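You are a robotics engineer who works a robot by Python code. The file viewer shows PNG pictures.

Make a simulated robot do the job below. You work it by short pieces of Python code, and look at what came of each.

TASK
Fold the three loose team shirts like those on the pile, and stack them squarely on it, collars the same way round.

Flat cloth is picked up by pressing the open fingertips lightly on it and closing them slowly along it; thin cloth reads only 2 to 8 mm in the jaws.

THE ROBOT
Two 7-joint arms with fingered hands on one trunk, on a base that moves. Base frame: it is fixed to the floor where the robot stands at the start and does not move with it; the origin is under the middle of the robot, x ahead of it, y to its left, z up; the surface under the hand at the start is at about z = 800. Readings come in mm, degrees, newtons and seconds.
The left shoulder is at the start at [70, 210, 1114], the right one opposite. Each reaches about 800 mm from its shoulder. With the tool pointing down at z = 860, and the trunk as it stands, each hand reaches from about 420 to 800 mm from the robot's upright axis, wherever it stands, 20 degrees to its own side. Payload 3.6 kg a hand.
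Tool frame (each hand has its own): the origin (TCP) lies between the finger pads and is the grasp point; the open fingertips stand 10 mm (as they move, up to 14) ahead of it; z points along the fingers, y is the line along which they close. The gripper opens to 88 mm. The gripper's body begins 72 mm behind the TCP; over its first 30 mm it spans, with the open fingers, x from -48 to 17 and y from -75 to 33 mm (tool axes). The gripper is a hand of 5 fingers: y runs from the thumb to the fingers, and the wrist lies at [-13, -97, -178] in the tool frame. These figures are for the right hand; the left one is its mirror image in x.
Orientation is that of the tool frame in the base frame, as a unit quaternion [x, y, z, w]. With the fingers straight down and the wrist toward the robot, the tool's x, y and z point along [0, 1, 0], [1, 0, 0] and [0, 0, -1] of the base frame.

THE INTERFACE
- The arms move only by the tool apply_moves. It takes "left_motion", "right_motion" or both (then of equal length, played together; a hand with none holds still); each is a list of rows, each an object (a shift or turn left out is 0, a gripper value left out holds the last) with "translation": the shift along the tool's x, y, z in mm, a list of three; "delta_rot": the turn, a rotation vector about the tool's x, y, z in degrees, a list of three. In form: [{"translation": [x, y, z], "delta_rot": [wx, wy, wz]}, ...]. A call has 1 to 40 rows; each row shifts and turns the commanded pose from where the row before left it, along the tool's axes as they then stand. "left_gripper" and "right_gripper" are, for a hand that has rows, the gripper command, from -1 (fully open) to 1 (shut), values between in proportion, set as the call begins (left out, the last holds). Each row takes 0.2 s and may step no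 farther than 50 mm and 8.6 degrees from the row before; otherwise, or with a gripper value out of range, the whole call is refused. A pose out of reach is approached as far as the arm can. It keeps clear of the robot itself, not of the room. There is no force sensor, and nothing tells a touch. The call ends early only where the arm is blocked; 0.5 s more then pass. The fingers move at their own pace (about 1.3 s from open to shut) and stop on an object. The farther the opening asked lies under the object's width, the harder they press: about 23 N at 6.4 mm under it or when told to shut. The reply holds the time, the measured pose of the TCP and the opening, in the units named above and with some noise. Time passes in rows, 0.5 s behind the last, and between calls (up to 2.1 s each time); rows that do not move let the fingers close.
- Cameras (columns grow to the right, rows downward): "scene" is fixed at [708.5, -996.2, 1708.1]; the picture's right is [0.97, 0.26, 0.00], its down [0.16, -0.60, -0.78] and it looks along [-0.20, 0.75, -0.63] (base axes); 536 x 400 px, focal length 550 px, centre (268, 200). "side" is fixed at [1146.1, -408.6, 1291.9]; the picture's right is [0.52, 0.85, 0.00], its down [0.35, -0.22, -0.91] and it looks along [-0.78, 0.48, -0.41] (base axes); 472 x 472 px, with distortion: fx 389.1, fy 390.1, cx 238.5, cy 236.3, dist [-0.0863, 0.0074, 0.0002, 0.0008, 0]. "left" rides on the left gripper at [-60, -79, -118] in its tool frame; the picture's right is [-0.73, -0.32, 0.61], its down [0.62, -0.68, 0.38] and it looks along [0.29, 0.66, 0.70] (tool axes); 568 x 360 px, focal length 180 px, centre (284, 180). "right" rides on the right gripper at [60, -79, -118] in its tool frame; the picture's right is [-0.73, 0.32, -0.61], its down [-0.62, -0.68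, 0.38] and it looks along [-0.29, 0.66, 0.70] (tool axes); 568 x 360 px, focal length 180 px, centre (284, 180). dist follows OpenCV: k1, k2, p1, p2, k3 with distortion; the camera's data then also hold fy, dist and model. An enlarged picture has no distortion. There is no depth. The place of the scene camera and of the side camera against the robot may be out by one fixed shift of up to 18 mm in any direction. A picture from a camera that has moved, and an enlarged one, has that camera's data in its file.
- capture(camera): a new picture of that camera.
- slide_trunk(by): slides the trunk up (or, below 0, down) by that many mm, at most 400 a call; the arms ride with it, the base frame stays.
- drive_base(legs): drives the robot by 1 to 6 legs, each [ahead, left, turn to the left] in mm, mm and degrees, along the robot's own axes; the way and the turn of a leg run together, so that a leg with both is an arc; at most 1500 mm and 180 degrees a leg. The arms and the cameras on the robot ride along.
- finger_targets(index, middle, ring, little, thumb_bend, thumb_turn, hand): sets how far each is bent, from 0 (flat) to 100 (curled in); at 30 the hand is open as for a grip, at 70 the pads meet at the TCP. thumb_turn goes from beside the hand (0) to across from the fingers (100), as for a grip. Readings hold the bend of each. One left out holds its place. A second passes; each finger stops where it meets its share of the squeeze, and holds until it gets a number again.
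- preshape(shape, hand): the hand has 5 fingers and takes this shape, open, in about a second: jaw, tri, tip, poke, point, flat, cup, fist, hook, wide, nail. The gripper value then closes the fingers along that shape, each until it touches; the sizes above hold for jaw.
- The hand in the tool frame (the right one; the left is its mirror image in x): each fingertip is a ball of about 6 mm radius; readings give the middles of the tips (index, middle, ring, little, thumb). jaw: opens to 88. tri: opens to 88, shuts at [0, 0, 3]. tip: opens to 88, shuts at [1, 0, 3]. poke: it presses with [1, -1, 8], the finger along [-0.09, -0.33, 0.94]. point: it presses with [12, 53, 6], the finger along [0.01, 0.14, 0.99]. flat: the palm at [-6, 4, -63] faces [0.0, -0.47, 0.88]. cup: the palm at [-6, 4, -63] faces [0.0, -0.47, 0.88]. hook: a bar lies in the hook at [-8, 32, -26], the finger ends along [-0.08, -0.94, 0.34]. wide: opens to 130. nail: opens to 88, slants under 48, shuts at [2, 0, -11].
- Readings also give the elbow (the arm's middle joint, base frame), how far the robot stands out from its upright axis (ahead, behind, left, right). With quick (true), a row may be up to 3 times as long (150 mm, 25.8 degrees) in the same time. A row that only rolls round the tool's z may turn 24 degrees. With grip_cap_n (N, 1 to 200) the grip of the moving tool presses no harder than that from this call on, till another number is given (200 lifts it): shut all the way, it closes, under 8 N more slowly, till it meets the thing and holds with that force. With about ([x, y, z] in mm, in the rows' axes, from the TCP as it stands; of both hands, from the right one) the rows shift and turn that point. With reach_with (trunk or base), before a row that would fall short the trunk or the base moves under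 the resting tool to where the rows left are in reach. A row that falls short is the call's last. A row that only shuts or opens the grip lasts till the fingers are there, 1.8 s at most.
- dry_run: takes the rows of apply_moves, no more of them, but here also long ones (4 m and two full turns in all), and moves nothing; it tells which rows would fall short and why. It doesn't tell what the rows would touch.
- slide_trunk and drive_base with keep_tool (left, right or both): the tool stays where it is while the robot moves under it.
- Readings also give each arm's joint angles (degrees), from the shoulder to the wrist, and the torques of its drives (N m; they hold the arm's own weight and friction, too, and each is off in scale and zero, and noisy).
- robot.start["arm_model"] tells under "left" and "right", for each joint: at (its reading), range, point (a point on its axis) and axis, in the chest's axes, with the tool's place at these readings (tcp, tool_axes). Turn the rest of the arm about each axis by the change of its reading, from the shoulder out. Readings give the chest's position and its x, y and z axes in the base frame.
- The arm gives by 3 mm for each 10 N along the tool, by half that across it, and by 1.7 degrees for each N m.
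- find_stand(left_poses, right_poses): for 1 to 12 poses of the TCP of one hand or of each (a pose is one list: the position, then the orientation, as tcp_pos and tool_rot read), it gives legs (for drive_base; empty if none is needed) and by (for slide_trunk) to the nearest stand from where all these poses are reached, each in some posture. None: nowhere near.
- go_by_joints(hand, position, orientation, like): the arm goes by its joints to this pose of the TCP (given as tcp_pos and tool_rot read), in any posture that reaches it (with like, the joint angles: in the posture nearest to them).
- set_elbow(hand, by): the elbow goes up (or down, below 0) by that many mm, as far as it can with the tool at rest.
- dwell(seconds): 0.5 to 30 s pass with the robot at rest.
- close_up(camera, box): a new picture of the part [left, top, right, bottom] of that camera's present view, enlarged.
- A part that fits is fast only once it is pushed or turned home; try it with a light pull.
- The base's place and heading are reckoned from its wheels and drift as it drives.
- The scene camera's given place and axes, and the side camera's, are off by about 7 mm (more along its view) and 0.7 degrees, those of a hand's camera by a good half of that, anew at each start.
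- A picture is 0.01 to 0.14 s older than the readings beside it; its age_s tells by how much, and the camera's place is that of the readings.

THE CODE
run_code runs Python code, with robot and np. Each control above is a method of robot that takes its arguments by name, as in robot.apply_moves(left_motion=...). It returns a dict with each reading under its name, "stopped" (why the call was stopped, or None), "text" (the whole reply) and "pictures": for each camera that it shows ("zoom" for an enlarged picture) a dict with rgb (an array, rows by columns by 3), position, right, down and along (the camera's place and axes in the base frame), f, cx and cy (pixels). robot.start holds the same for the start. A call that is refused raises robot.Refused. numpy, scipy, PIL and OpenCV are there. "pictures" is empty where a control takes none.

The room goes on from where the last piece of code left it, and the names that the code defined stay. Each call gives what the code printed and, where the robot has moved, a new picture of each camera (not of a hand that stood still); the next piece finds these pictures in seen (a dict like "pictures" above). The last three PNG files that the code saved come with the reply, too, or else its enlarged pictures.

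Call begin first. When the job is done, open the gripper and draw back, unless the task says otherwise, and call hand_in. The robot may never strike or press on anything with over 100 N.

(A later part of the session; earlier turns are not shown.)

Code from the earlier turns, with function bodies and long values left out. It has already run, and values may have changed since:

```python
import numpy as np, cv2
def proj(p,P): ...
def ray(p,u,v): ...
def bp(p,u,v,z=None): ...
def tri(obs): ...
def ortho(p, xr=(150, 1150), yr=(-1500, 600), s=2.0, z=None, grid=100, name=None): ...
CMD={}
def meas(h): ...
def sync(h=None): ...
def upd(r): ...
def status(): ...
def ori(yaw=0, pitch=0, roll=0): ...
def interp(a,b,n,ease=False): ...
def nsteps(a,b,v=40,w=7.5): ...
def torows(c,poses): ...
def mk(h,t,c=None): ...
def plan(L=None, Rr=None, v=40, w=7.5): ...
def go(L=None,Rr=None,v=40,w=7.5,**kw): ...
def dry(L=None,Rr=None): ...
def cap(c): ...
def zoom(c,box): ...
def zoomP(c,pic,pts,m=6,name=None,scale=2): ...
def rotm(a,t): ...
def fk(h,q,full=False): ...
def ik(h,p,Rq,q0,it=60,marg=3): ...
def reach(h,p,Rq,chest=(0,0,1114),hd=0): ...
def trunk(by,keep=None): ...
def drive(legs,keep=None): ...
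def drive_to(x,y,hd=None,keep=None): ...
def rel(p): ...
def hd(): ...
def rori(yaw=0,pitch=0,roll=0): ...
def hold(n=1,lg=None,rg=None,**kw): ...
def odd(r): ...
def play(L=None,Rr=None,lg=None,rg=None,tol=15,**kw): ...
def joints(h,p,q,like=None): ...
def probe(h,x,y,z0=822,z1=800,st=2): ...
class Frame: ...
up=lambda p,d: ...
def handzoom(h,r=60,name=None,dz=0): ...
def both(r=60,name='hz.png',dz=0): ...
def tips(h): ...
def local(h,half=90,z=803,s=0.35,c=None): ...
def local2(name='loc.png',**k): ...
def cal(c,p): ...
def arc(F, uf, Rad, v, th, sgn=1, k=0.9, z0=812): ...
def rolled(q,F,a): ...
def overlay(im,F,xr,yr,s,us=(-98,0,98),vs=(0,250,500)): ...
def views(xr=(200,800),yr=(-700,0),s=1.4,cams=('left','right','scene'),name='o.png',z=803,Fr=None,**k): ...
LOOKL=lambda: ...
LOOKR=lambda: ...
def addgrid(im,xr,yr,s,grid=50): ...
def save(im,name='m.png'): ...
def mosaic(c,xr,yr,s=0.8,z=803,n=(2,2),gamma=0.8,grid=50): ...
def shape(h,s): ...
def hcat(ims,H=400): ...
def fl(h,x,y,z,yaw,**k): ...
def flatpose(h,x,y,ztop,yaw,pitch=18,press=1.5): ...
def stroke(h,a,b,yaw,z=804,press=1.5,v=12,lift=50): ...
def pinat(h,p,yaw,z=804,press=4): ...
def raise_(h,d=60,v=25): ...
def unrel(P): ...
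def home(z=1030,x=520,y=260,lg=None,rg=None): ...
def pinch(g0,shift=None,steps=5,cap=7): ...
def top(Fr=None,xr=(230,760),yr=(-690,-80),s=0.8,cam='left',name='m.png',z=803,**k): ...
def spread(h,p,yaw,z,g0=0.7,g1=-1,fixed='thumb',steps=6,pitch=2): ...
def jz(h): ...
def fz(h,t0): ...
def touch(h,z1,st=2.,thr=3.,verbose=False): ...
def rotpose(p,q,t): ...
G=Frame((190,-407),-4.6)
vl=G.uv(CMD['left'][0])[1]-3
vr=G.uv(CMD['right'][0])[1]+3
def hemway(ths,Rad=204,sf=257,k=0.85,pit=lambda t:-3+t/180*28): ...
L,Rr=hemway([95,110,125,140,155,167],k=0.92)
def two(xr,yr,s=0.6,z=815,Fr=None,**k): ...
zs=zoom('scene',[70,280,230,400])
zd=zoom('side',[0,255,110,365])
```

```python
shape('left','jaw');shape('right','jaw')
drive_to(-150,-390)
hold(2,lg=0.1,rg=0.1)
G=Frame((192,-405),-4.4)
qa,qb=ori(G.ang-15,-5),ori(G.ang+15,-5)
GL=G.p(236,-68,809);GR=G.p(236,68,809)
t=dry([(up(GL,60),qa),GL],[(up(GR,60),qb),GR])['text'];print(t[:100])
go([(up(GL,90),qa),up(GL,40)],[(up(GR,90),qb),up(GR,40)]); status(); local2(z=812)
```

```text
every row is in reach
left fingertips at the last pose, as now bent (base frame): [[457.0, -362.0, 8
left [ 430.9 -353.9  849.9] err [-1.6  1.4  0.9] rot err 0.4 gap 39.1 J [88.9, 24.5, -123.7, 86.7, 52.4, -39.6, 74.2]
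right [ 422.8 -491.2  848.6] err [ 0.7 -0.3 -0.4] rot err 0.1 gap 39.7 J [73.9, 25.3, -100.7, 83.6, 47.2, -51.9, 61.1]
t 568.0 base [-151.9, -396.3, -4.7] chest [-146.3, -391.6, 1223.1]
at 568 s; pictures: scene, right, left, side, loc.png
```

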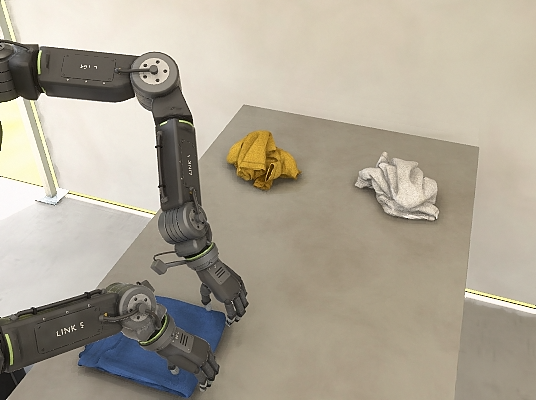

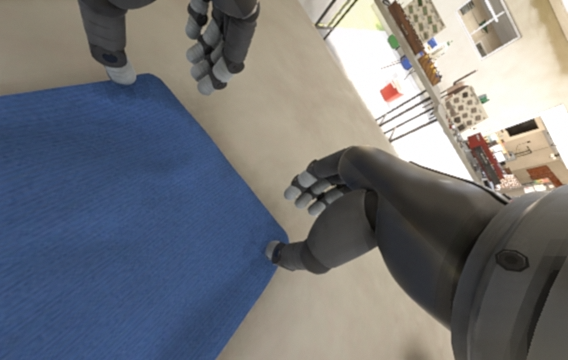

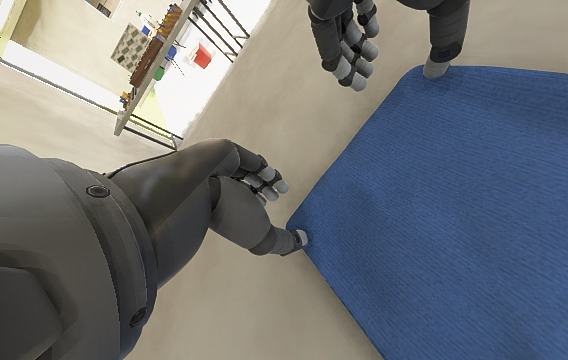

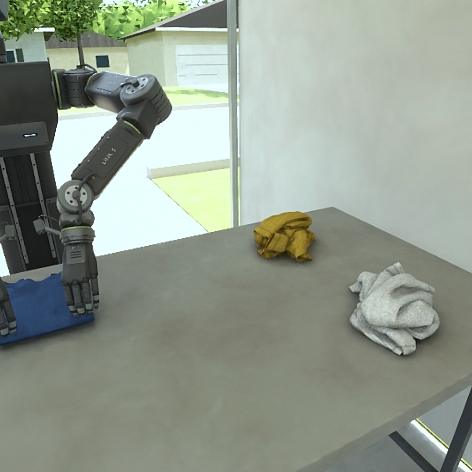

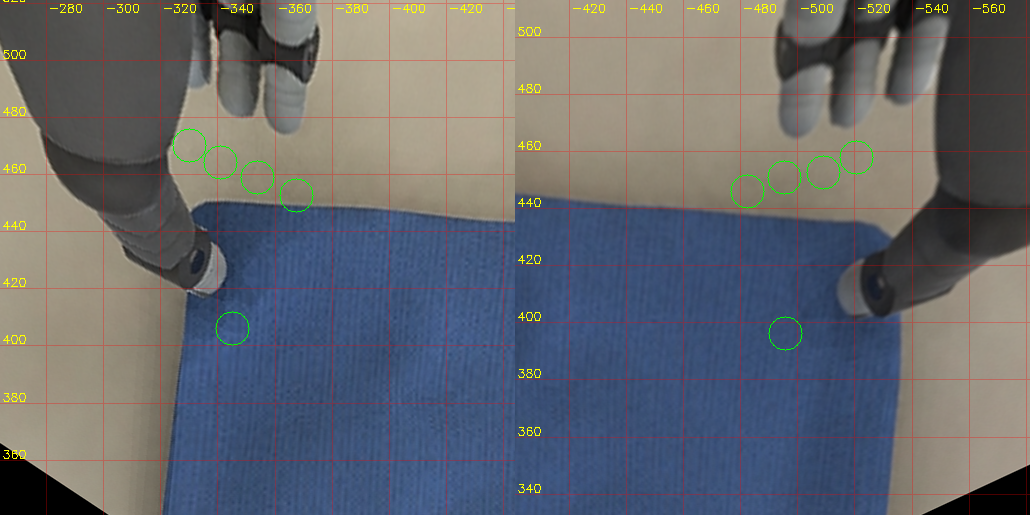

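```python
GL=np.array([438,-364,810.]);GR=np.array([425,-500,810.])
go([up(GL,30),GL],[up(GR,30),GR],v=8); print(tips('left').round(1),tips('right').round(1))
da=-qa.apply([0,1,0]);db=-qb.apply([0,1,0]);da[2]=0;db[2]=0
pinch({'left':0.1,'right':0.1},{'left':da*17,'right':db*17},cap=12); status()
go([CMD['left'][0]+[-10,0,55]],[CMD['right'][0]+[-10,0,55]],v=8); status()
a2,b2=both(100,'h2.png')
zs=zoom('scene',[70,280,260,400]);zd=zoom('side',[0,245,130,375])
save(hcat([zs['rgb'],zd['rgb']],400),'z.png')
```

```text
[[ 458.5 -376.9  808.5]
 [ 464.5 -363.3  809.3]
 [ 469.9 -350.3  811.3]
 [ 476.  -339.5  822.7]
 [ 411.6 -353.9  814.8]] [[ 446.6 -491.9  808.2]
 [ 451.5 -504.7  808. ]
 [ 453.  -518.4  811.1]
 [ 458.5 -530.   820.8]
 [ 398.1 -506.   813.6]]
{'left': 9.6, 'right': 11.3}
left [ 421.8 -360.1  814.7] err [-0.2 -1.7  4.7] rot err 0.1 gap 9.6 J [84.0, 22.8, -123.8, 83.8, 47.3, -38.4, 77.7]
right [ 408.8 -504.6  813.9] err [ 0.4 -1.5  3.9] rot err 0.3 gap 11.3 J [70.4, 26.7, -102.4, 83.3, 42.6, -48.5, 63.7]
t 574.6 base [-151.9, -396.3, -4.7] chest [-147.7, -390.3, 1219.8]
left [ 410.9 -357.8  864.6] err [-1.1  0.6 -0.4] rot err 0.2 gap 9.1 J [91.8, 26.0, -124.1, 93.5, 50.9, -42.8, 78.2]
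right [ 397.6 -502.2  865.1] err [-0.8  0.9  0.1] rot err 0.1 gap 5.9 J [75.6, 30.6, -101.1, 93.3, 45.6, -55.0, 64.6]
t 576.6 base [-151.9, -396.3, -4.7] chest [-147.8, -391.7, 1220.8]
at 577 s; pictures: scene, right, left, side, h2.png, z.png
```

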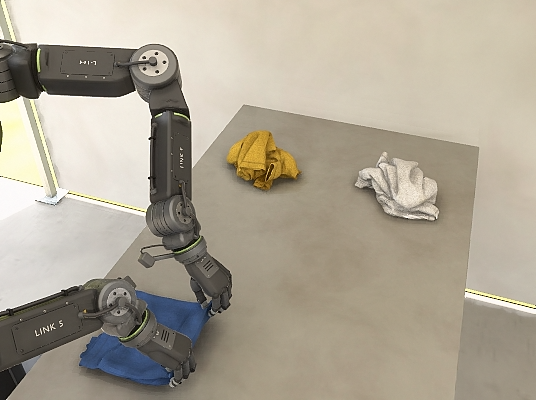

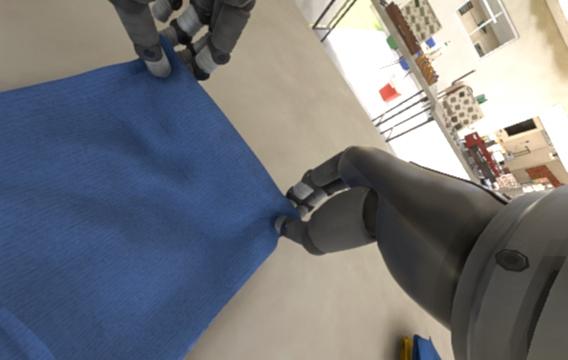

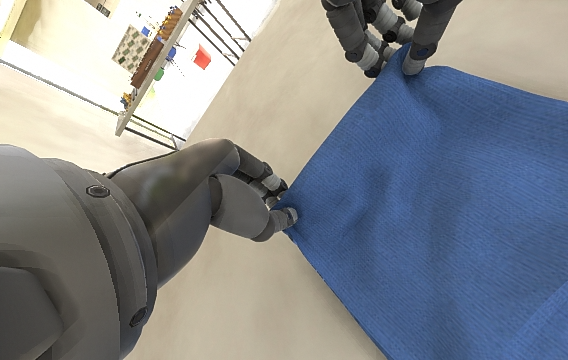

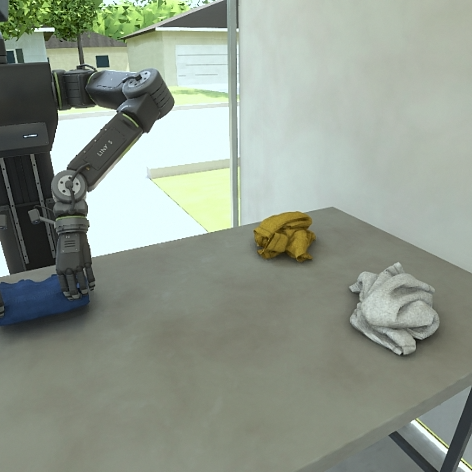

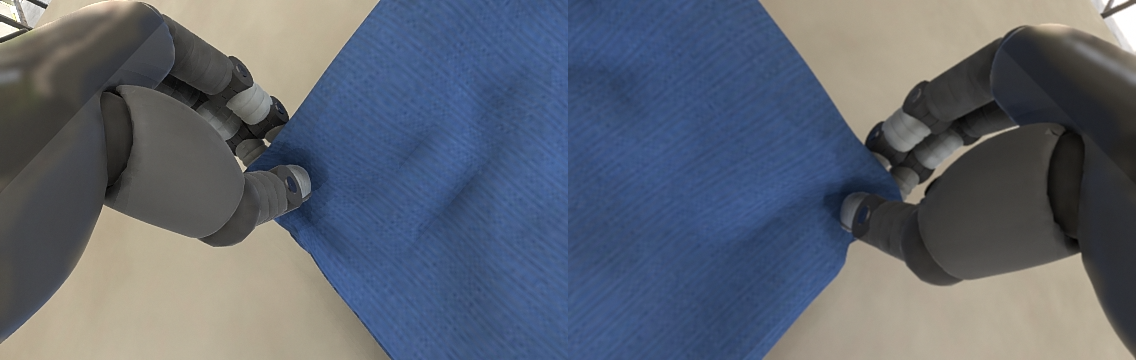

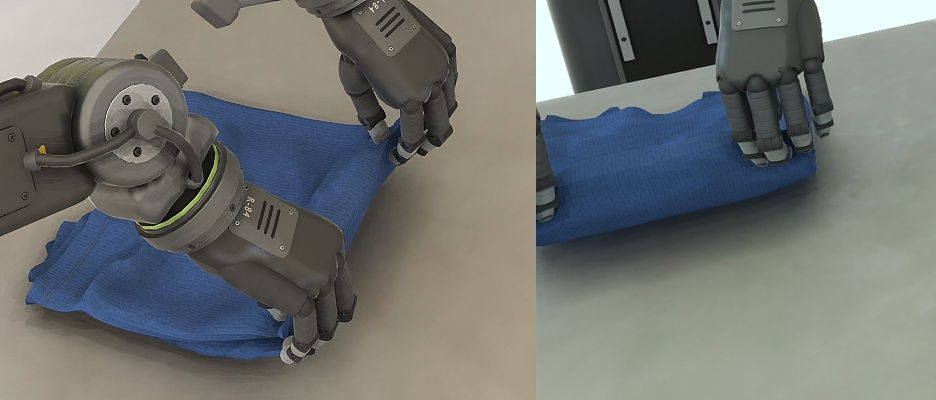

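```python
pl_,pr_=CMD['left'][0].copy(),CMD['right'][0].copy()
a=np.r_[G.u,0]
D=[(-25,50),(-55,110),(-75,165),(-80,225)]
L=[(pl_+a*d+[0,0,h],ori(G.ang-15,-5+h/225*10)) for d,h in D];Rr=[(pr_+a*d+[0,0,h],ori(G.ang+15,-5+h/225*10)) for d,h in D]
print(dry(L,Rr)['text'][:200]); go(L,Rr,v=12); status()
zs=zoom('scene',[80,180,300,400]);zd=zoom('side',[0,130,190,340])
save(hcat([zs['rgb'],zd['rgb']],500),'z.png')
```

```text
every row is in reach
left fingertips at the last pose, as now bent (base frame): [[339.0, -362.0, 1088.0], [344.0, -347.0, 1089.0], [344.0, -332.0, 1091.0], [348.0, -320.0, 1101.0], [325.0, -351.0, 1
left [ 331.4 -352.  1090.3] err [-0.9  0.2  0.3] rot err 0.2 gap 9.0 J [118.6, 41.0, -113.1, 127.7, 61.8, -62.7, 82.2]
right [ 318.1 -497.1 1091.3] err [-0.5 -0.1  1.3] rot err 0.2 gap 5.3 J [106.0, 42.3, -98.9, 127.7, 59.3, -71.7, 77.5]
t 581.5 base [-151.9, -396.3, -4.7] chest [-146.9, -391.0, 1220.6]
at 582 s; pictures: scene, right, left, side, z.png
```

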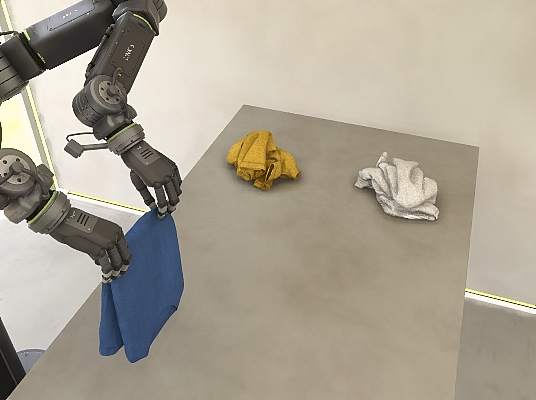

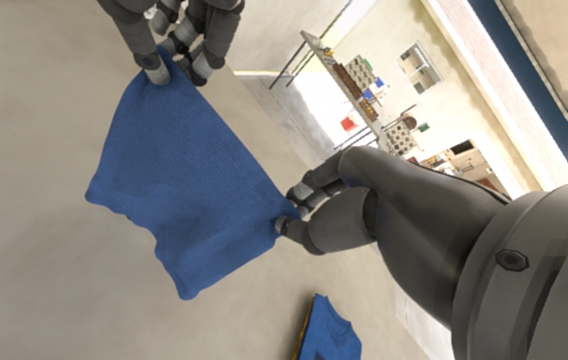

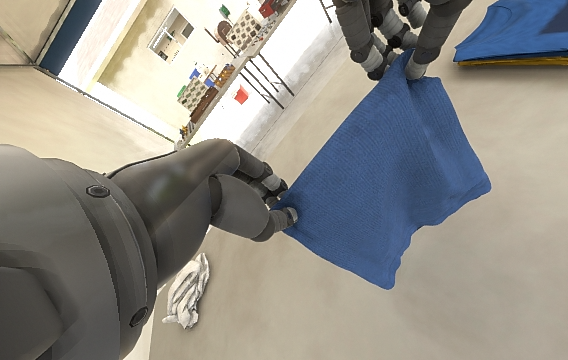

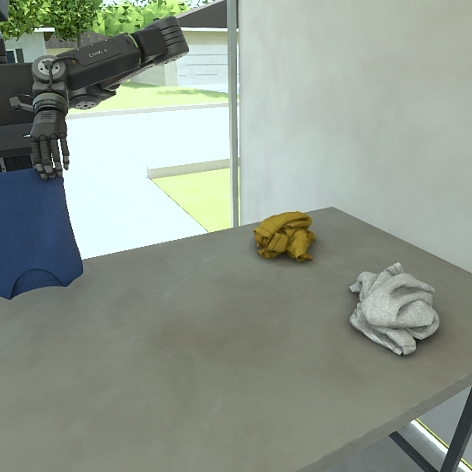

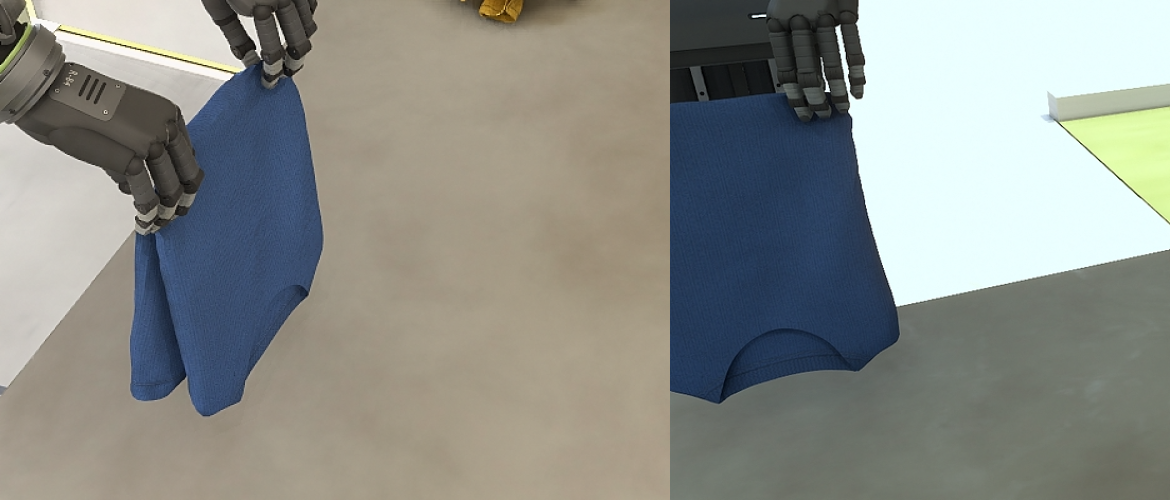

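```python
S1=lambda u,v:(cal('scene',zs),u/1.25,v/1.25); S2=lambda u,v:(cal('side',zd),(u-670)*472/500,v*472/500)
for n,a_,b_ in [('pinchL idx tip',(268,85),(803,119)),('tipL',(308,293),(858,371)),('tipR',(240,400),(720,402)),('shL',(322,243),(898,335))]:
    X,e=tri([S1(*a_),S2(*b_)]);print(n,X.round(),np.round(e,1))
print(tips('left').round())
pl=cap('left');pr=cap('right')
for n,a_,b_ in [('hemL',(391,289),(88,198)),('hemR',(490,187),(186,299))]:
    X,e=tri([(pl,*a_),(pr,*b_)]);print(n,X.round(),np.round(e,1))
X,e=tri([S1(135,398),(pl,490,187),(pr,186,299)]);print(X.round(),e)
```

```text
pinchL idx tip [ 353. -368. 1091.] [2.3 2.3]
tipL [ 359. -367.  851.] [3. 3.]
tipR [ 346. -481.  848.] [1.4 1.4]
shL [ 359. -328.  876.] [1.4 1.4]
[[ 340. -361. 1087.]
 [ 345. -347. 1088.]
 [ 344. -332. 1091.]
 [ 349. -321. 1101.]
 [ 326. -351. 1089.]]
hemL [ 285. -336.  874.] [1.4 1.4]
hemR [ 272. -528.  865.] [1.3 1.3]
[ 273. -522.  878.] [6.638574919054891, 1.4737472543450807, 5.177343385182096]
at 582 s; pictures: none, as the robot has not moved
```

```python
go([CMD['left'][0]+a*50+[0,0,30]],[CMD['right'][0]+a*50+[0,0,30]],v=10)
drive_to(-200,-840); upd(robot.dwell(seconds=1)); status()
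two((180,560),(-1030,-730),z=830,s=0.6)
```

```text
left [ 336.2 -802.1 1120.6] err [0.1 1.2 0. ] rot err 0.1 gap 9.0 J [119.6, 38.5, -111.7, 115.6, 69.5, -59.3, 71.4]
right [ 319.5 -948.  1121.5] err [-0.2  0.3  0. ] rot err 0.0 gap 5.3 J [107.9, 39.7, -97.6, 115.8, 65.5, -68.3, 68.0]
t 588.2 base [-198.9, -832.6, -5.0] chest [-193.8, -833.7, 1221.3]
at 588 s; pictures: scene, right, left, side, m.png
```

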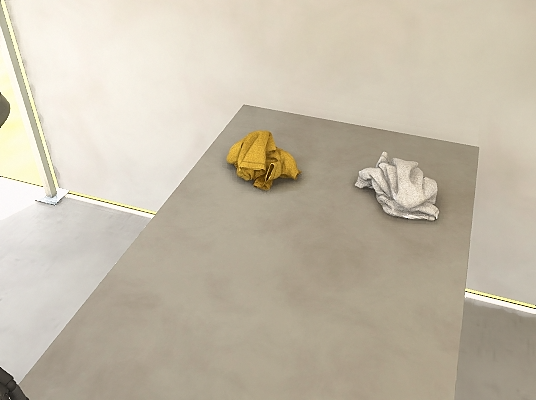

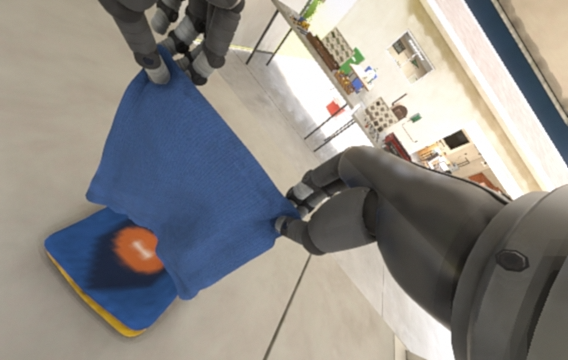

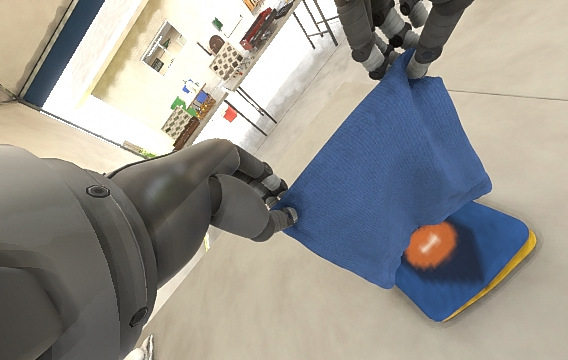

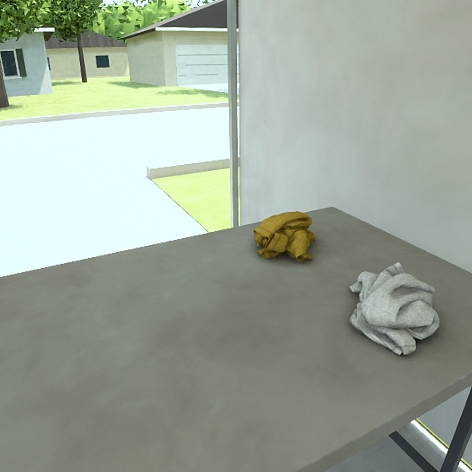

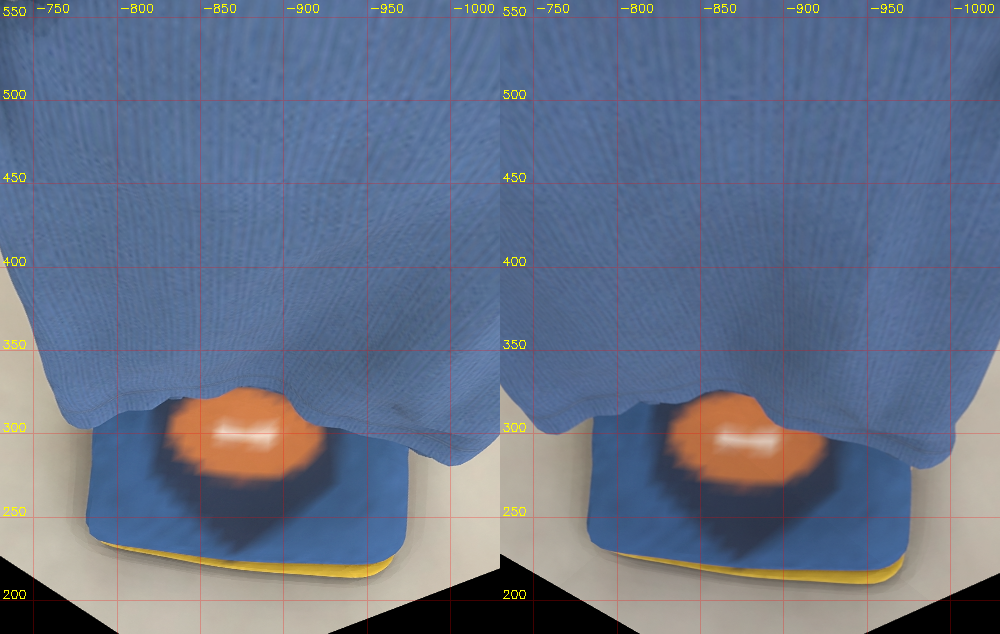

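```python
PF=Frame((223,-876),-2.2)
def pp(u,z,pit,dv=0,half=73): return (PF.p(u,-half+dv,z),ori(PF.ang-15,pit)),(PF.p(u,half+dv,z),ori(PF.ang+15,pit))
W=[pp(272,1110,5,-3),pp(272,1066,5,-3)]
L=[w[0] for w in W];Rr=[w[1] for w in W]
print(dry(L,Rr)['text'][:200]); go(L,Rr,v=12); upd(robot.dwell(seconds=1)); status()
pl=cap('left');pr=cap('right')
zl=zoomP('left',pl,[PF.p(u,v,z) for u in (120,290) for v in (-120,120) for z in (810,870)]);zr=zoomP('right',pr,[PF.p(u,v,z) for u in (120,290) for v in (-120,120) for z in (810,870)])
save(np.hstack([zl['rgb'],zr['rgb']]),'z.png')
```

```text
every row is in reach
left fingertips at the last pose, as now bent (base frame): [[506.0, -818.0, 1063.0], [511.0, -804.0, 1064.0], [510.0, -789.0, 1066.0], [514.0, -777.0, 1076.0], [491.0, -809.0, 1
left [ 497.2 -809.3 1064.9] err [-0.5  1.2 -1.1] rot err 0.5 gap 9.0 J [104.2, 23.1, -111.8, 72.6, 77.5, -46.0, 47.7]
right [ 493.1 -956.1 1065.9] err [ 1.   0.3 -0.1] rot err 0.4 gap 5.3 J [96.0, 21.2, -97.8, 67.4, 73.0, -50.9, 37.1]
t 593.9 base [-198.9, -832.6, -5.0] chest [-191.1, -834.1, 1220.5]
at 595 s; pictures: scene, right, left, side, z.png
```

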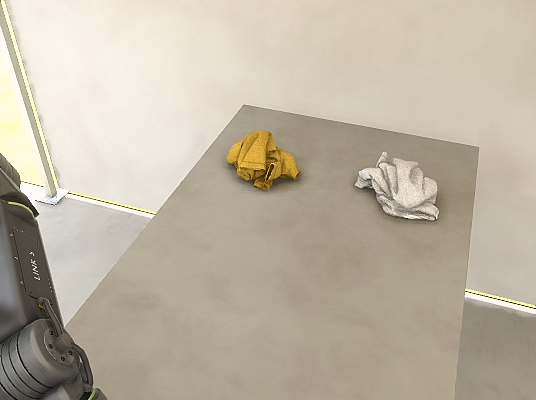

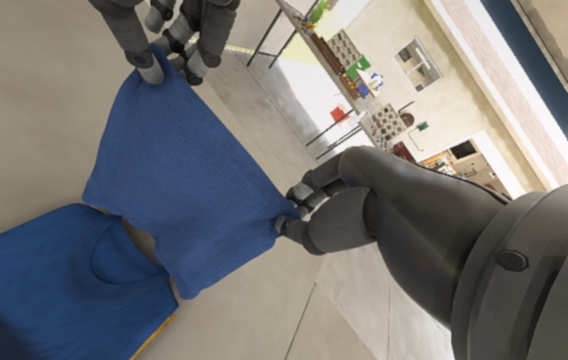

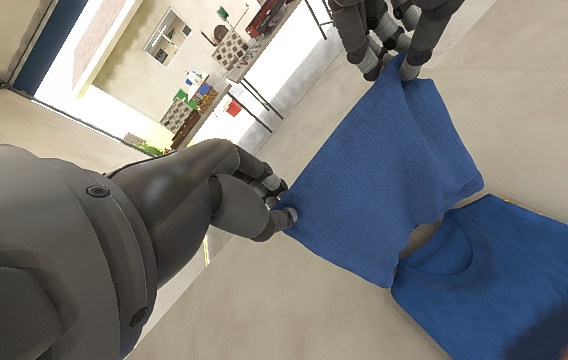

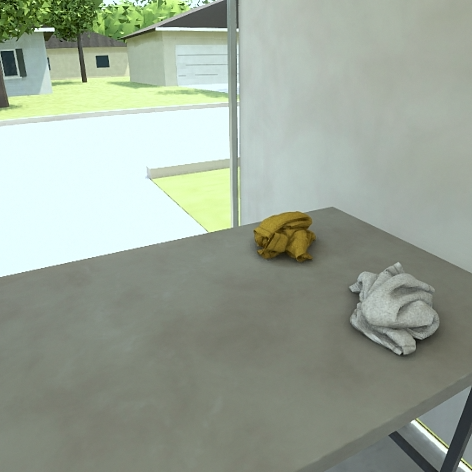

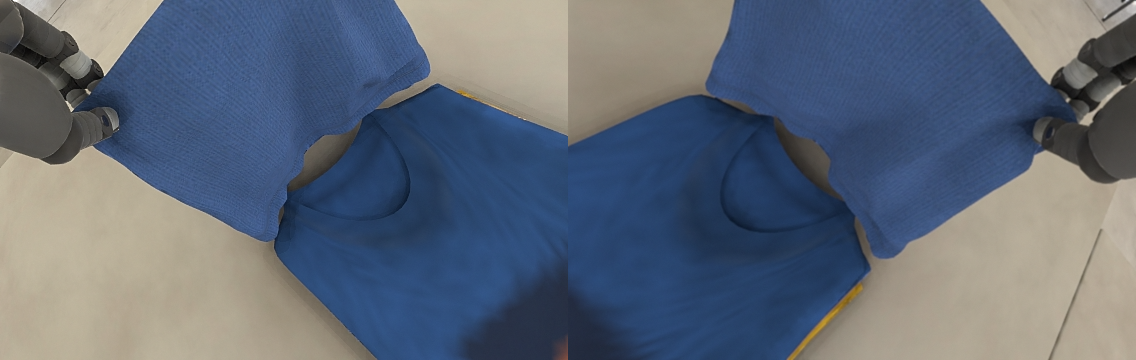

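```python
def lay(u0,z0,prof,dv=0,half=73):
    W=[pp(u0+l*np.cos(np.radians(f)),z0+l*np.sin(np.radians(f)),pit,dv,half) for f,l,pit in prof]
    return [w[0] for w in W],[w[1] for w in W]
L,Rr=lay(222,830,[(80,222,5),(90,217,8),(103,212,11),(116,209,14),(130,208,17)],dv=-3)
print(dry(L,Rr)['text'][:100]); go(L,Rr,v=10); status()
two((180,560),(-1030,-730),z=835,s=0.8,Fr=PF,us=(0,223,246),vs=(-98,0,98))
```

```text
every row is in reach
left fingertips at the last pose, as now bent (base frame): [[323.0, -811.0, 9
left [ 313.8 -802.5  989.7] err [-0.4  0.9  0.4] rot err 0.4 gap 9.0 J [97.8, 39.6, -117.3, 126.4, 22.5, -65.7, 99.5]
right [ 310.3 -949.1  990.3] err [1.8 0.2 1. ] rot err 0.3 gap 5.3 J [86.0, 44.2, -103.7, 124.3, 22.8, -61.9, 84.0]
t 600.1 base [-198.9, -832.6, -5.0] chest [-193.7, -834.0, 1222.6]
at 600 s; pictures: scene, right, left, side, m.png
```

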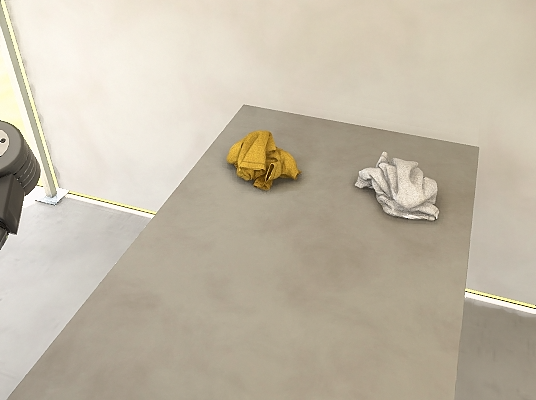

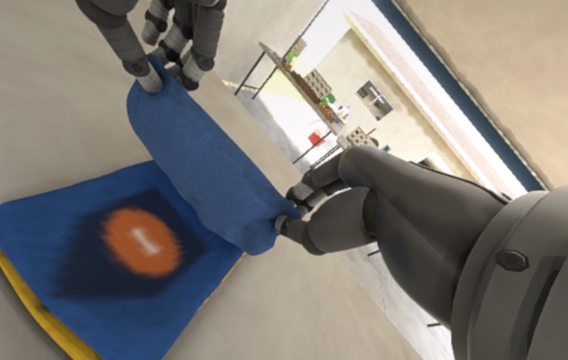

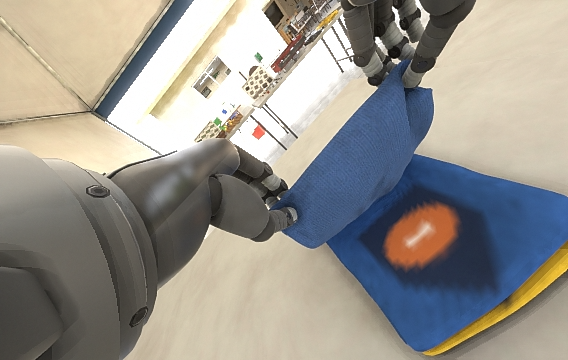

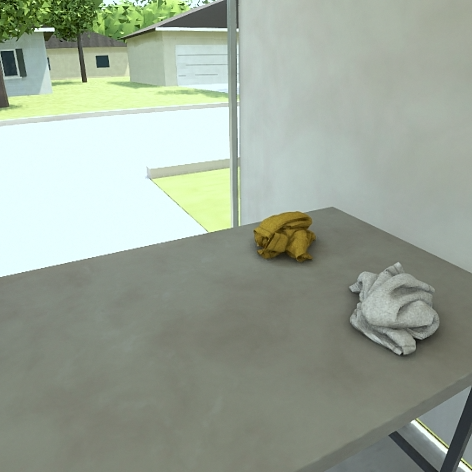

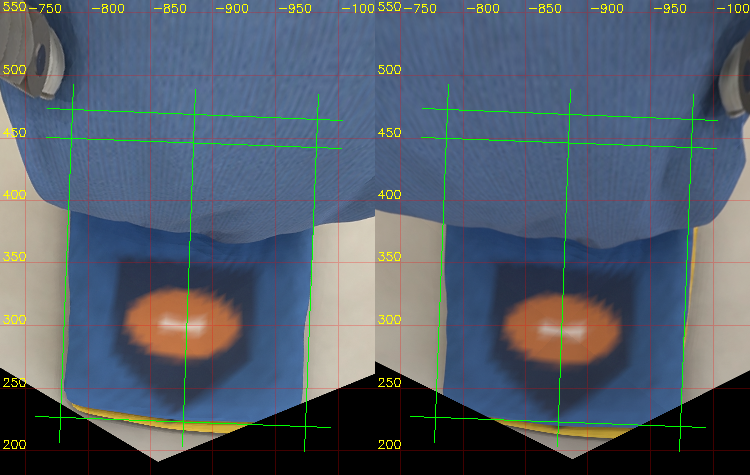

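```python
drive([[-60,0,0]],keep='both')
L,Rr=lay(222,830,[(143,209,20),(156,212,23),(166,215,25),(172,216,25)],dv=-2)
print(dry(L,Rr)['text'][:100]); go(L,Rr,v=10); status()
a2,b2=both(150,'h2.png')
```

```text
every row is in reach
left fingertips at the last pose, as now bent (base frame): [[243.0, -811.0, 8
left [ 234.3 -802.6  860.4] err [ 0.3 -1.2  0.3] rot err 0.3 gap 8.8 J [71.4, 35.8, -119.7, 115.8, -12.8, -70.0, 110.7]
right [ 227.8 -945.7  858.5] err [-0.6  1.6 -1.6] rot err 0.1 gap 5.3 J [61.4, 42.6, -106.7, 114.8, -16.4, -58.5, 99.1]
t 606.5 base [-252.1, -828.8, -4.9] chest [-254.0, -828.6, 1226.4]
at 607 s; pictures: scene, right, left, side, h2.png
```

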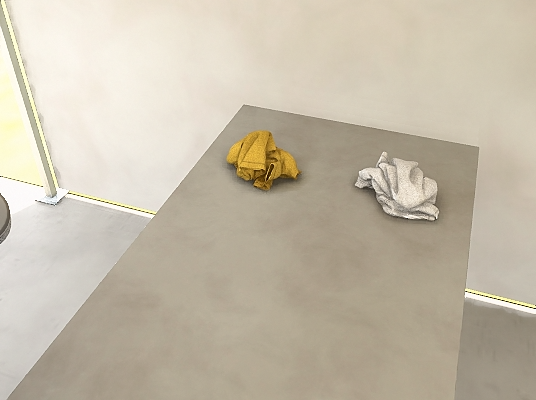

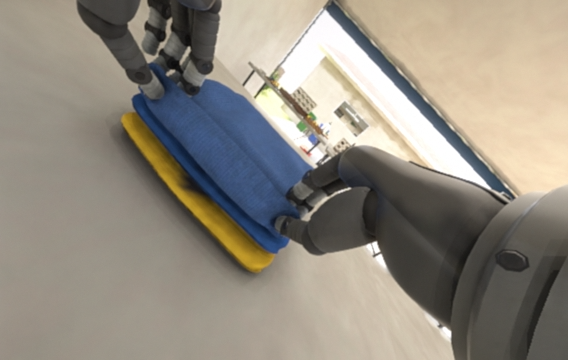

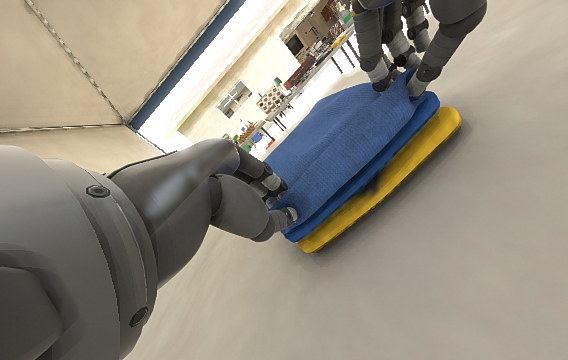

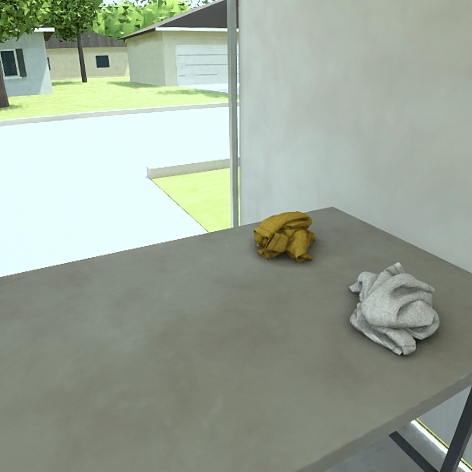

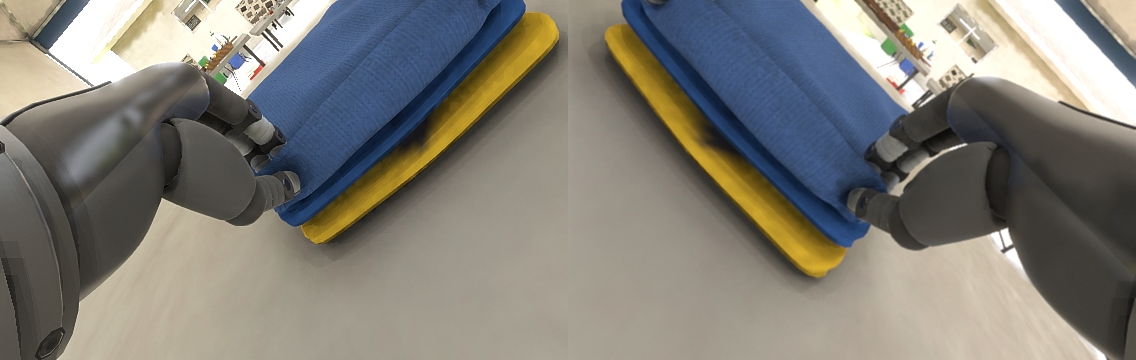

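```python
l,r=pp(3,853,25,-2); go([l],[r],v=6)
hold(2,lg=0.2,rg=0.2)
l,r=pp(-50,852,22,-2); go([l],[r],v=8)
go([up(CMD['left'][0],70)+[40,0,0]],[up(CMD['right'][0],70)+[40,0,0]],v=20)
home(x=560,y=200,z=1040)
two((180,530),(-1030,-730),z=845,s=0.6,Fr=PF,us=(0,223,246),vs=(-98,0,98))
```

```text
at 614 s; pictures: scene, right, left, side, m.png
```

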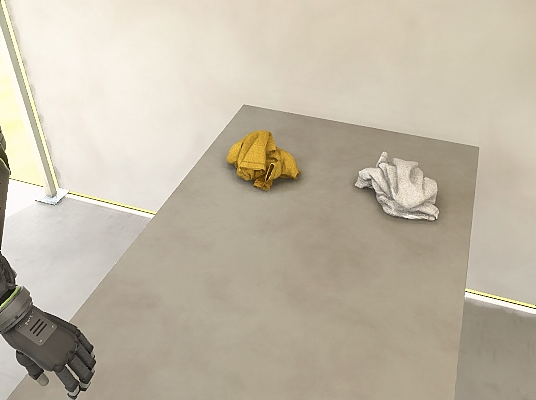

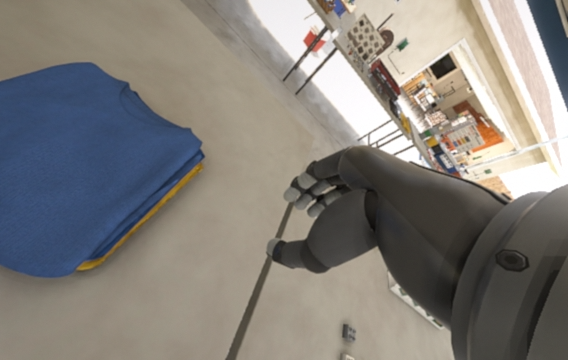

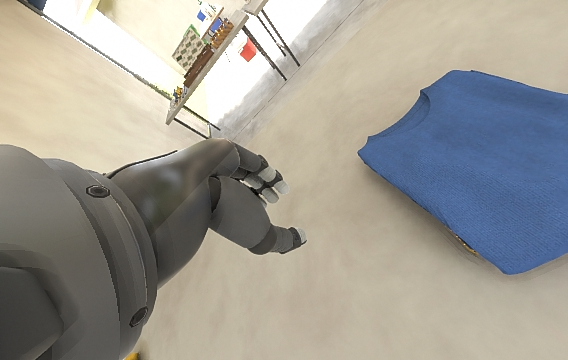

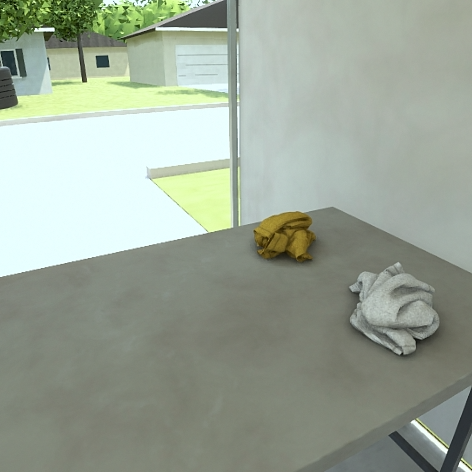

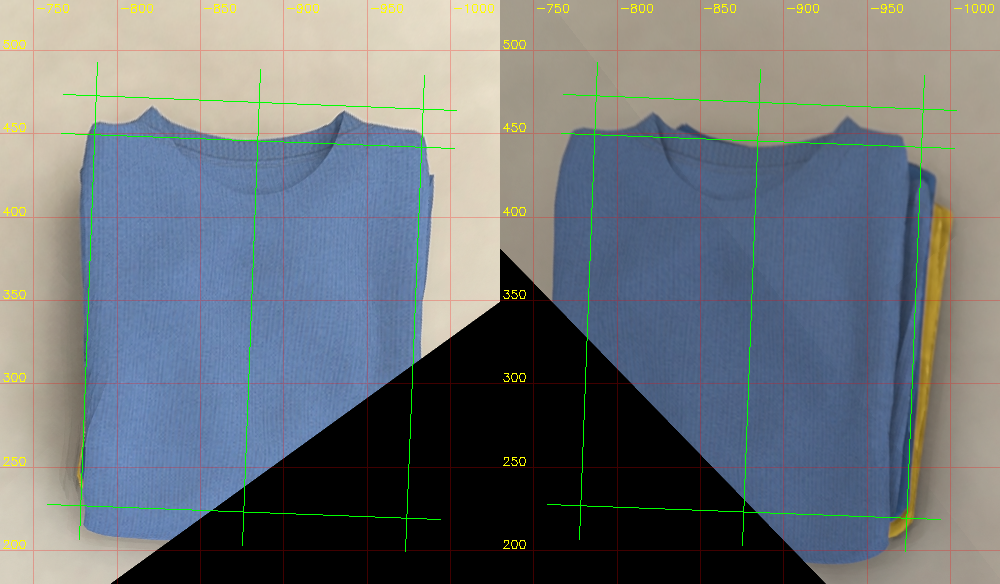

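```python
shape('left','flat')
T=([400,-670,835],ori(-70,22))
go([([400,-680,980],ori(-40,10)),up(T[0],60),T],[(rel([480,-330,1050]),rori(0))]*3)
pp2=cap('left'); zp2=zoomP('left',pp2,[[190,-770,800],[490,-770,800],[490,-770,860],[190,-770,860]],name='z.png',scale=1.7)
```

```text
at 618 s; pictures: scene, right, left, side, z.png
```

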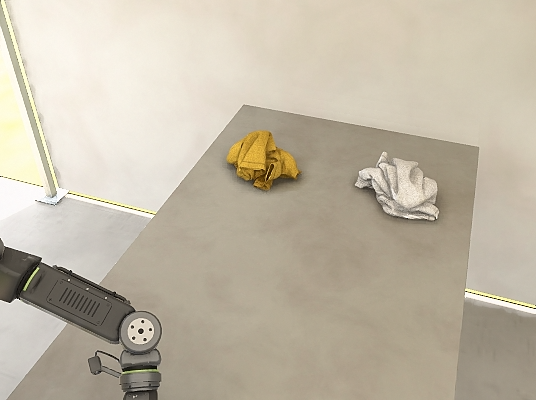

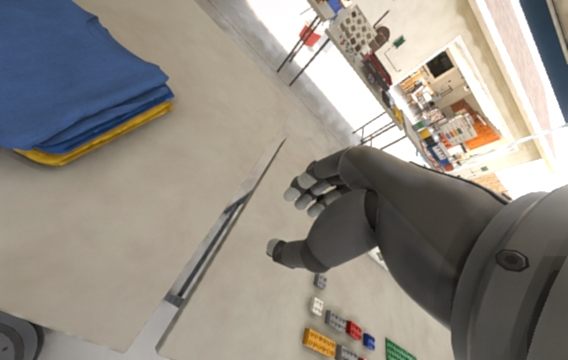

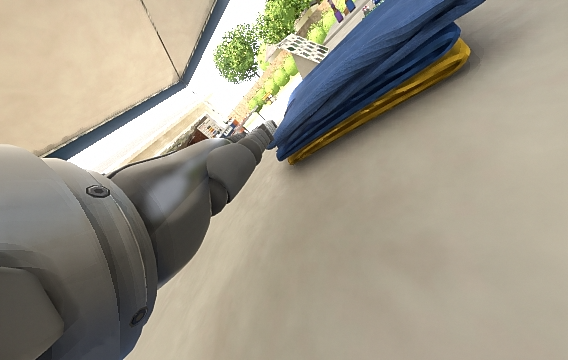

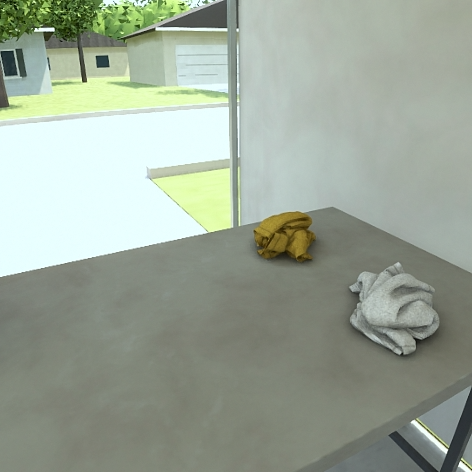

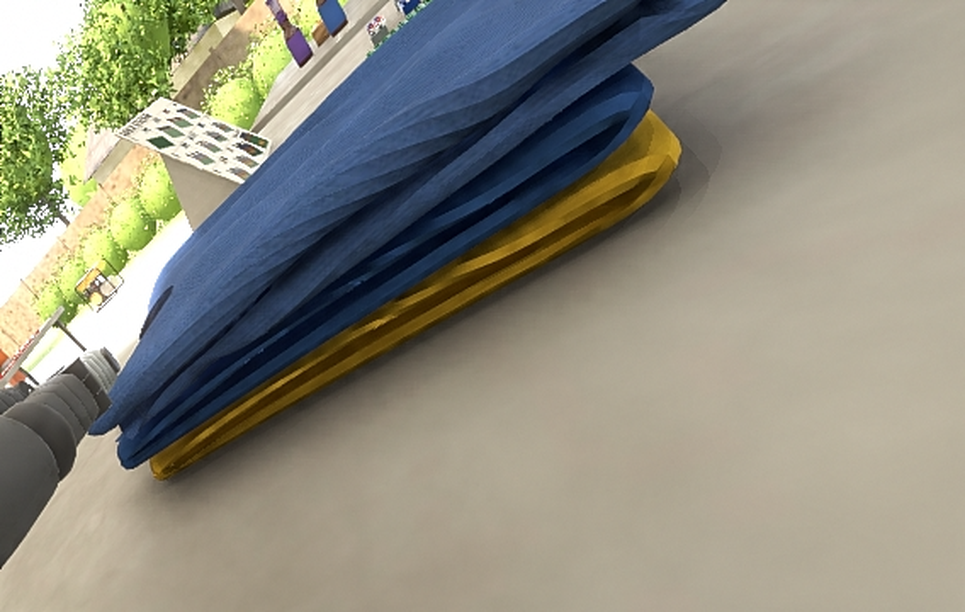

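```python
go([up(CMD['left'][0],130)]); home(x=500,y=200); shape('left','jaw'); hold(2,lg=0.85,rg=0.85,grip_cap_n=200)
drive_to(-310,-835)
def pq(u,z): return (PF.p(u,-58,z),ori(PF.ang-22,18)),(PF.p(u,58,z),ori(PF.ang+22,18))
W=[pq(-65,920),pq(-65,836),pq(-19,836),pq(-65,838),pq(-40,930)]
t=dry([w[0] for w in W],[w[1] for w in W])['text'];print(t[:200])
if t.startswith('every'):
    go([w[0] for w in W[:2]],[w[1] for w in W[:2]],v=25)
    go([W[2][0]],[W[2][1]],v=4); a2,b2=both(130,'h2.png')
    go([w[0] for w in W[3:]],[w[1] for w in W[3:]],v=15)
    home(x=560,y=180,z=1060)
    two((170,520),(-1030,-730),z=850,s=0.6,Fr=PF,us=(0,223,246),vs=(-98,0,98))
```

```text
every row is in reach
left fingertips at the last pose, as now bent (base frame): [[190.0, -825.0, 929.0], [196.0, -812.0, 929.0], [201.0, -799.0, 932.0], [205.0, -787.0, 942.0], [175.0, -813.0, 925.0
at 638 s; pictures: scene, right, left, side, h2.png, m.png
```

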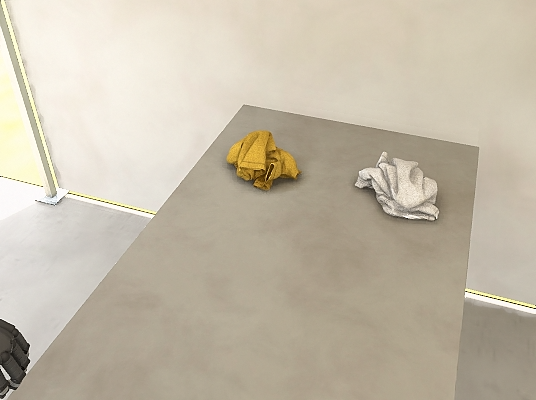

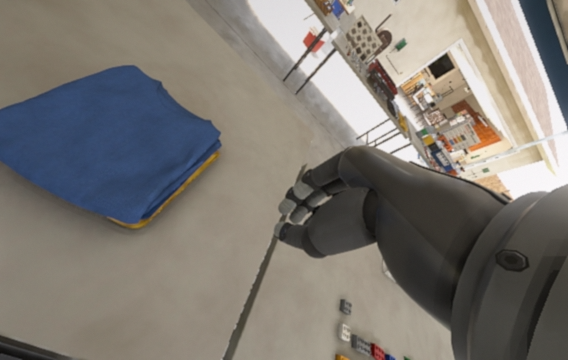

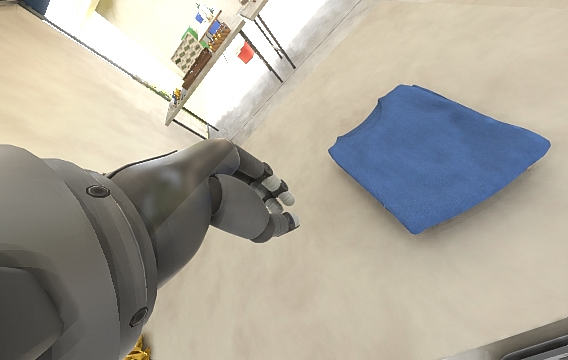

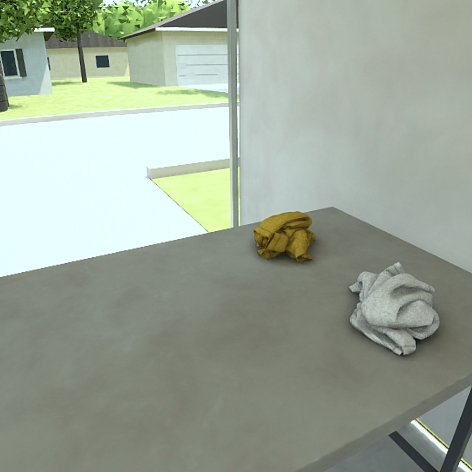

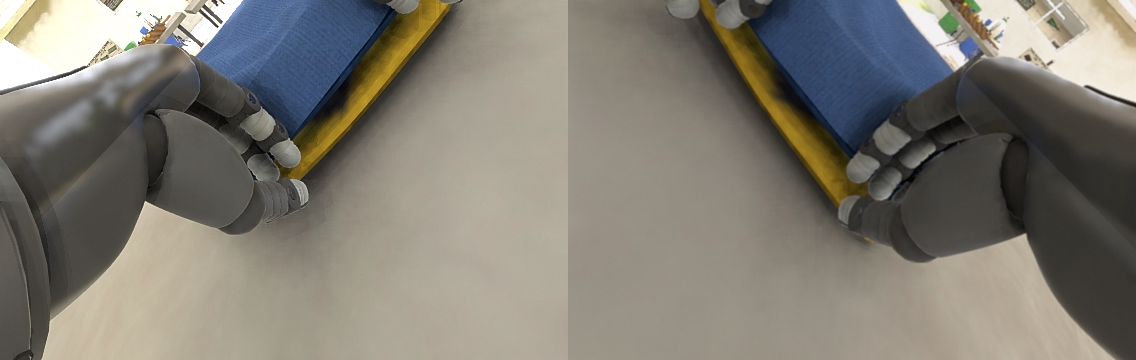

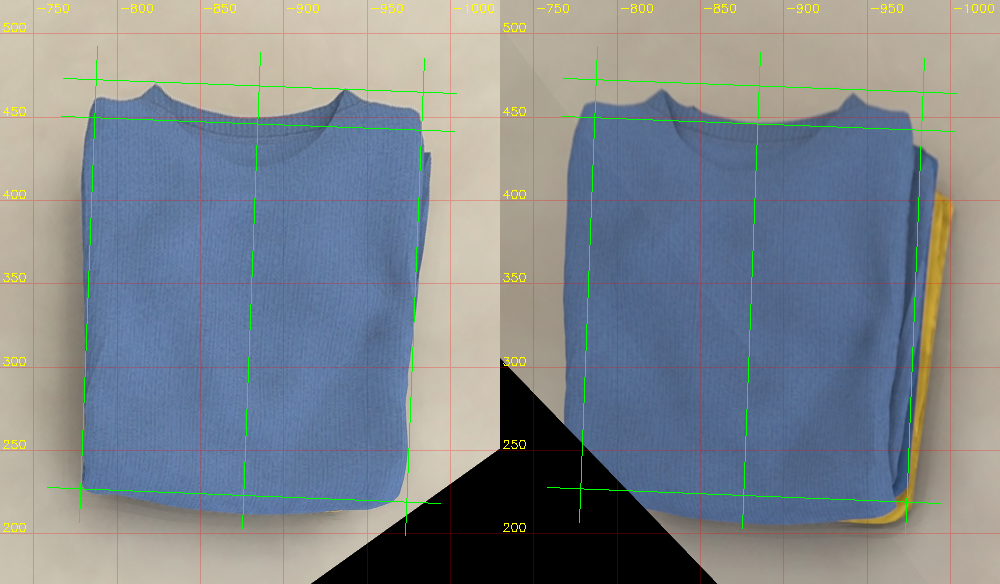

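```python
home(x=500,y=240,z=1050)
drive_to(-180,60)
go([([390,370,1010],ori(-4.4,0))]); status()
pl=cap('left'); zl=zoomP('left',pl,[[x,y,z] for x in (220,480) for y in (120,420) for z in (800,880)])
zs=zoom('scene',[215,120,310,200]);zd=zoom('side',[245,198,325,278])
save(hcat([zs['rgb'],zd['rgb']],480),'z.png')
save(mosaic('left',(190,520),(90,450),s=0.5,z=840,n=(1,1),gamma=1))
```

```text
left [ 387.   371.5 1011.2] err [-3.   1.5  1.2] rot err 0.2 gap 8.1 J [80.3, 74.1, -86.9, 106.1, 62.2, -54.5, 41.3]
right [ 293.  -225.  1049.6] err [-0.2 -0.4  0. ] rot err 0.0 gap 8.2 J [84.7, 67.8, -85.7, 124.0, 55.8, -70.8, 61.6]
t 645.7 base [-181.3, 68.6, -5.2] chest [-180.4, 64.1, 1236.3]
at 646 s; pictures: scene, right, left, side, z.png, m.png
```

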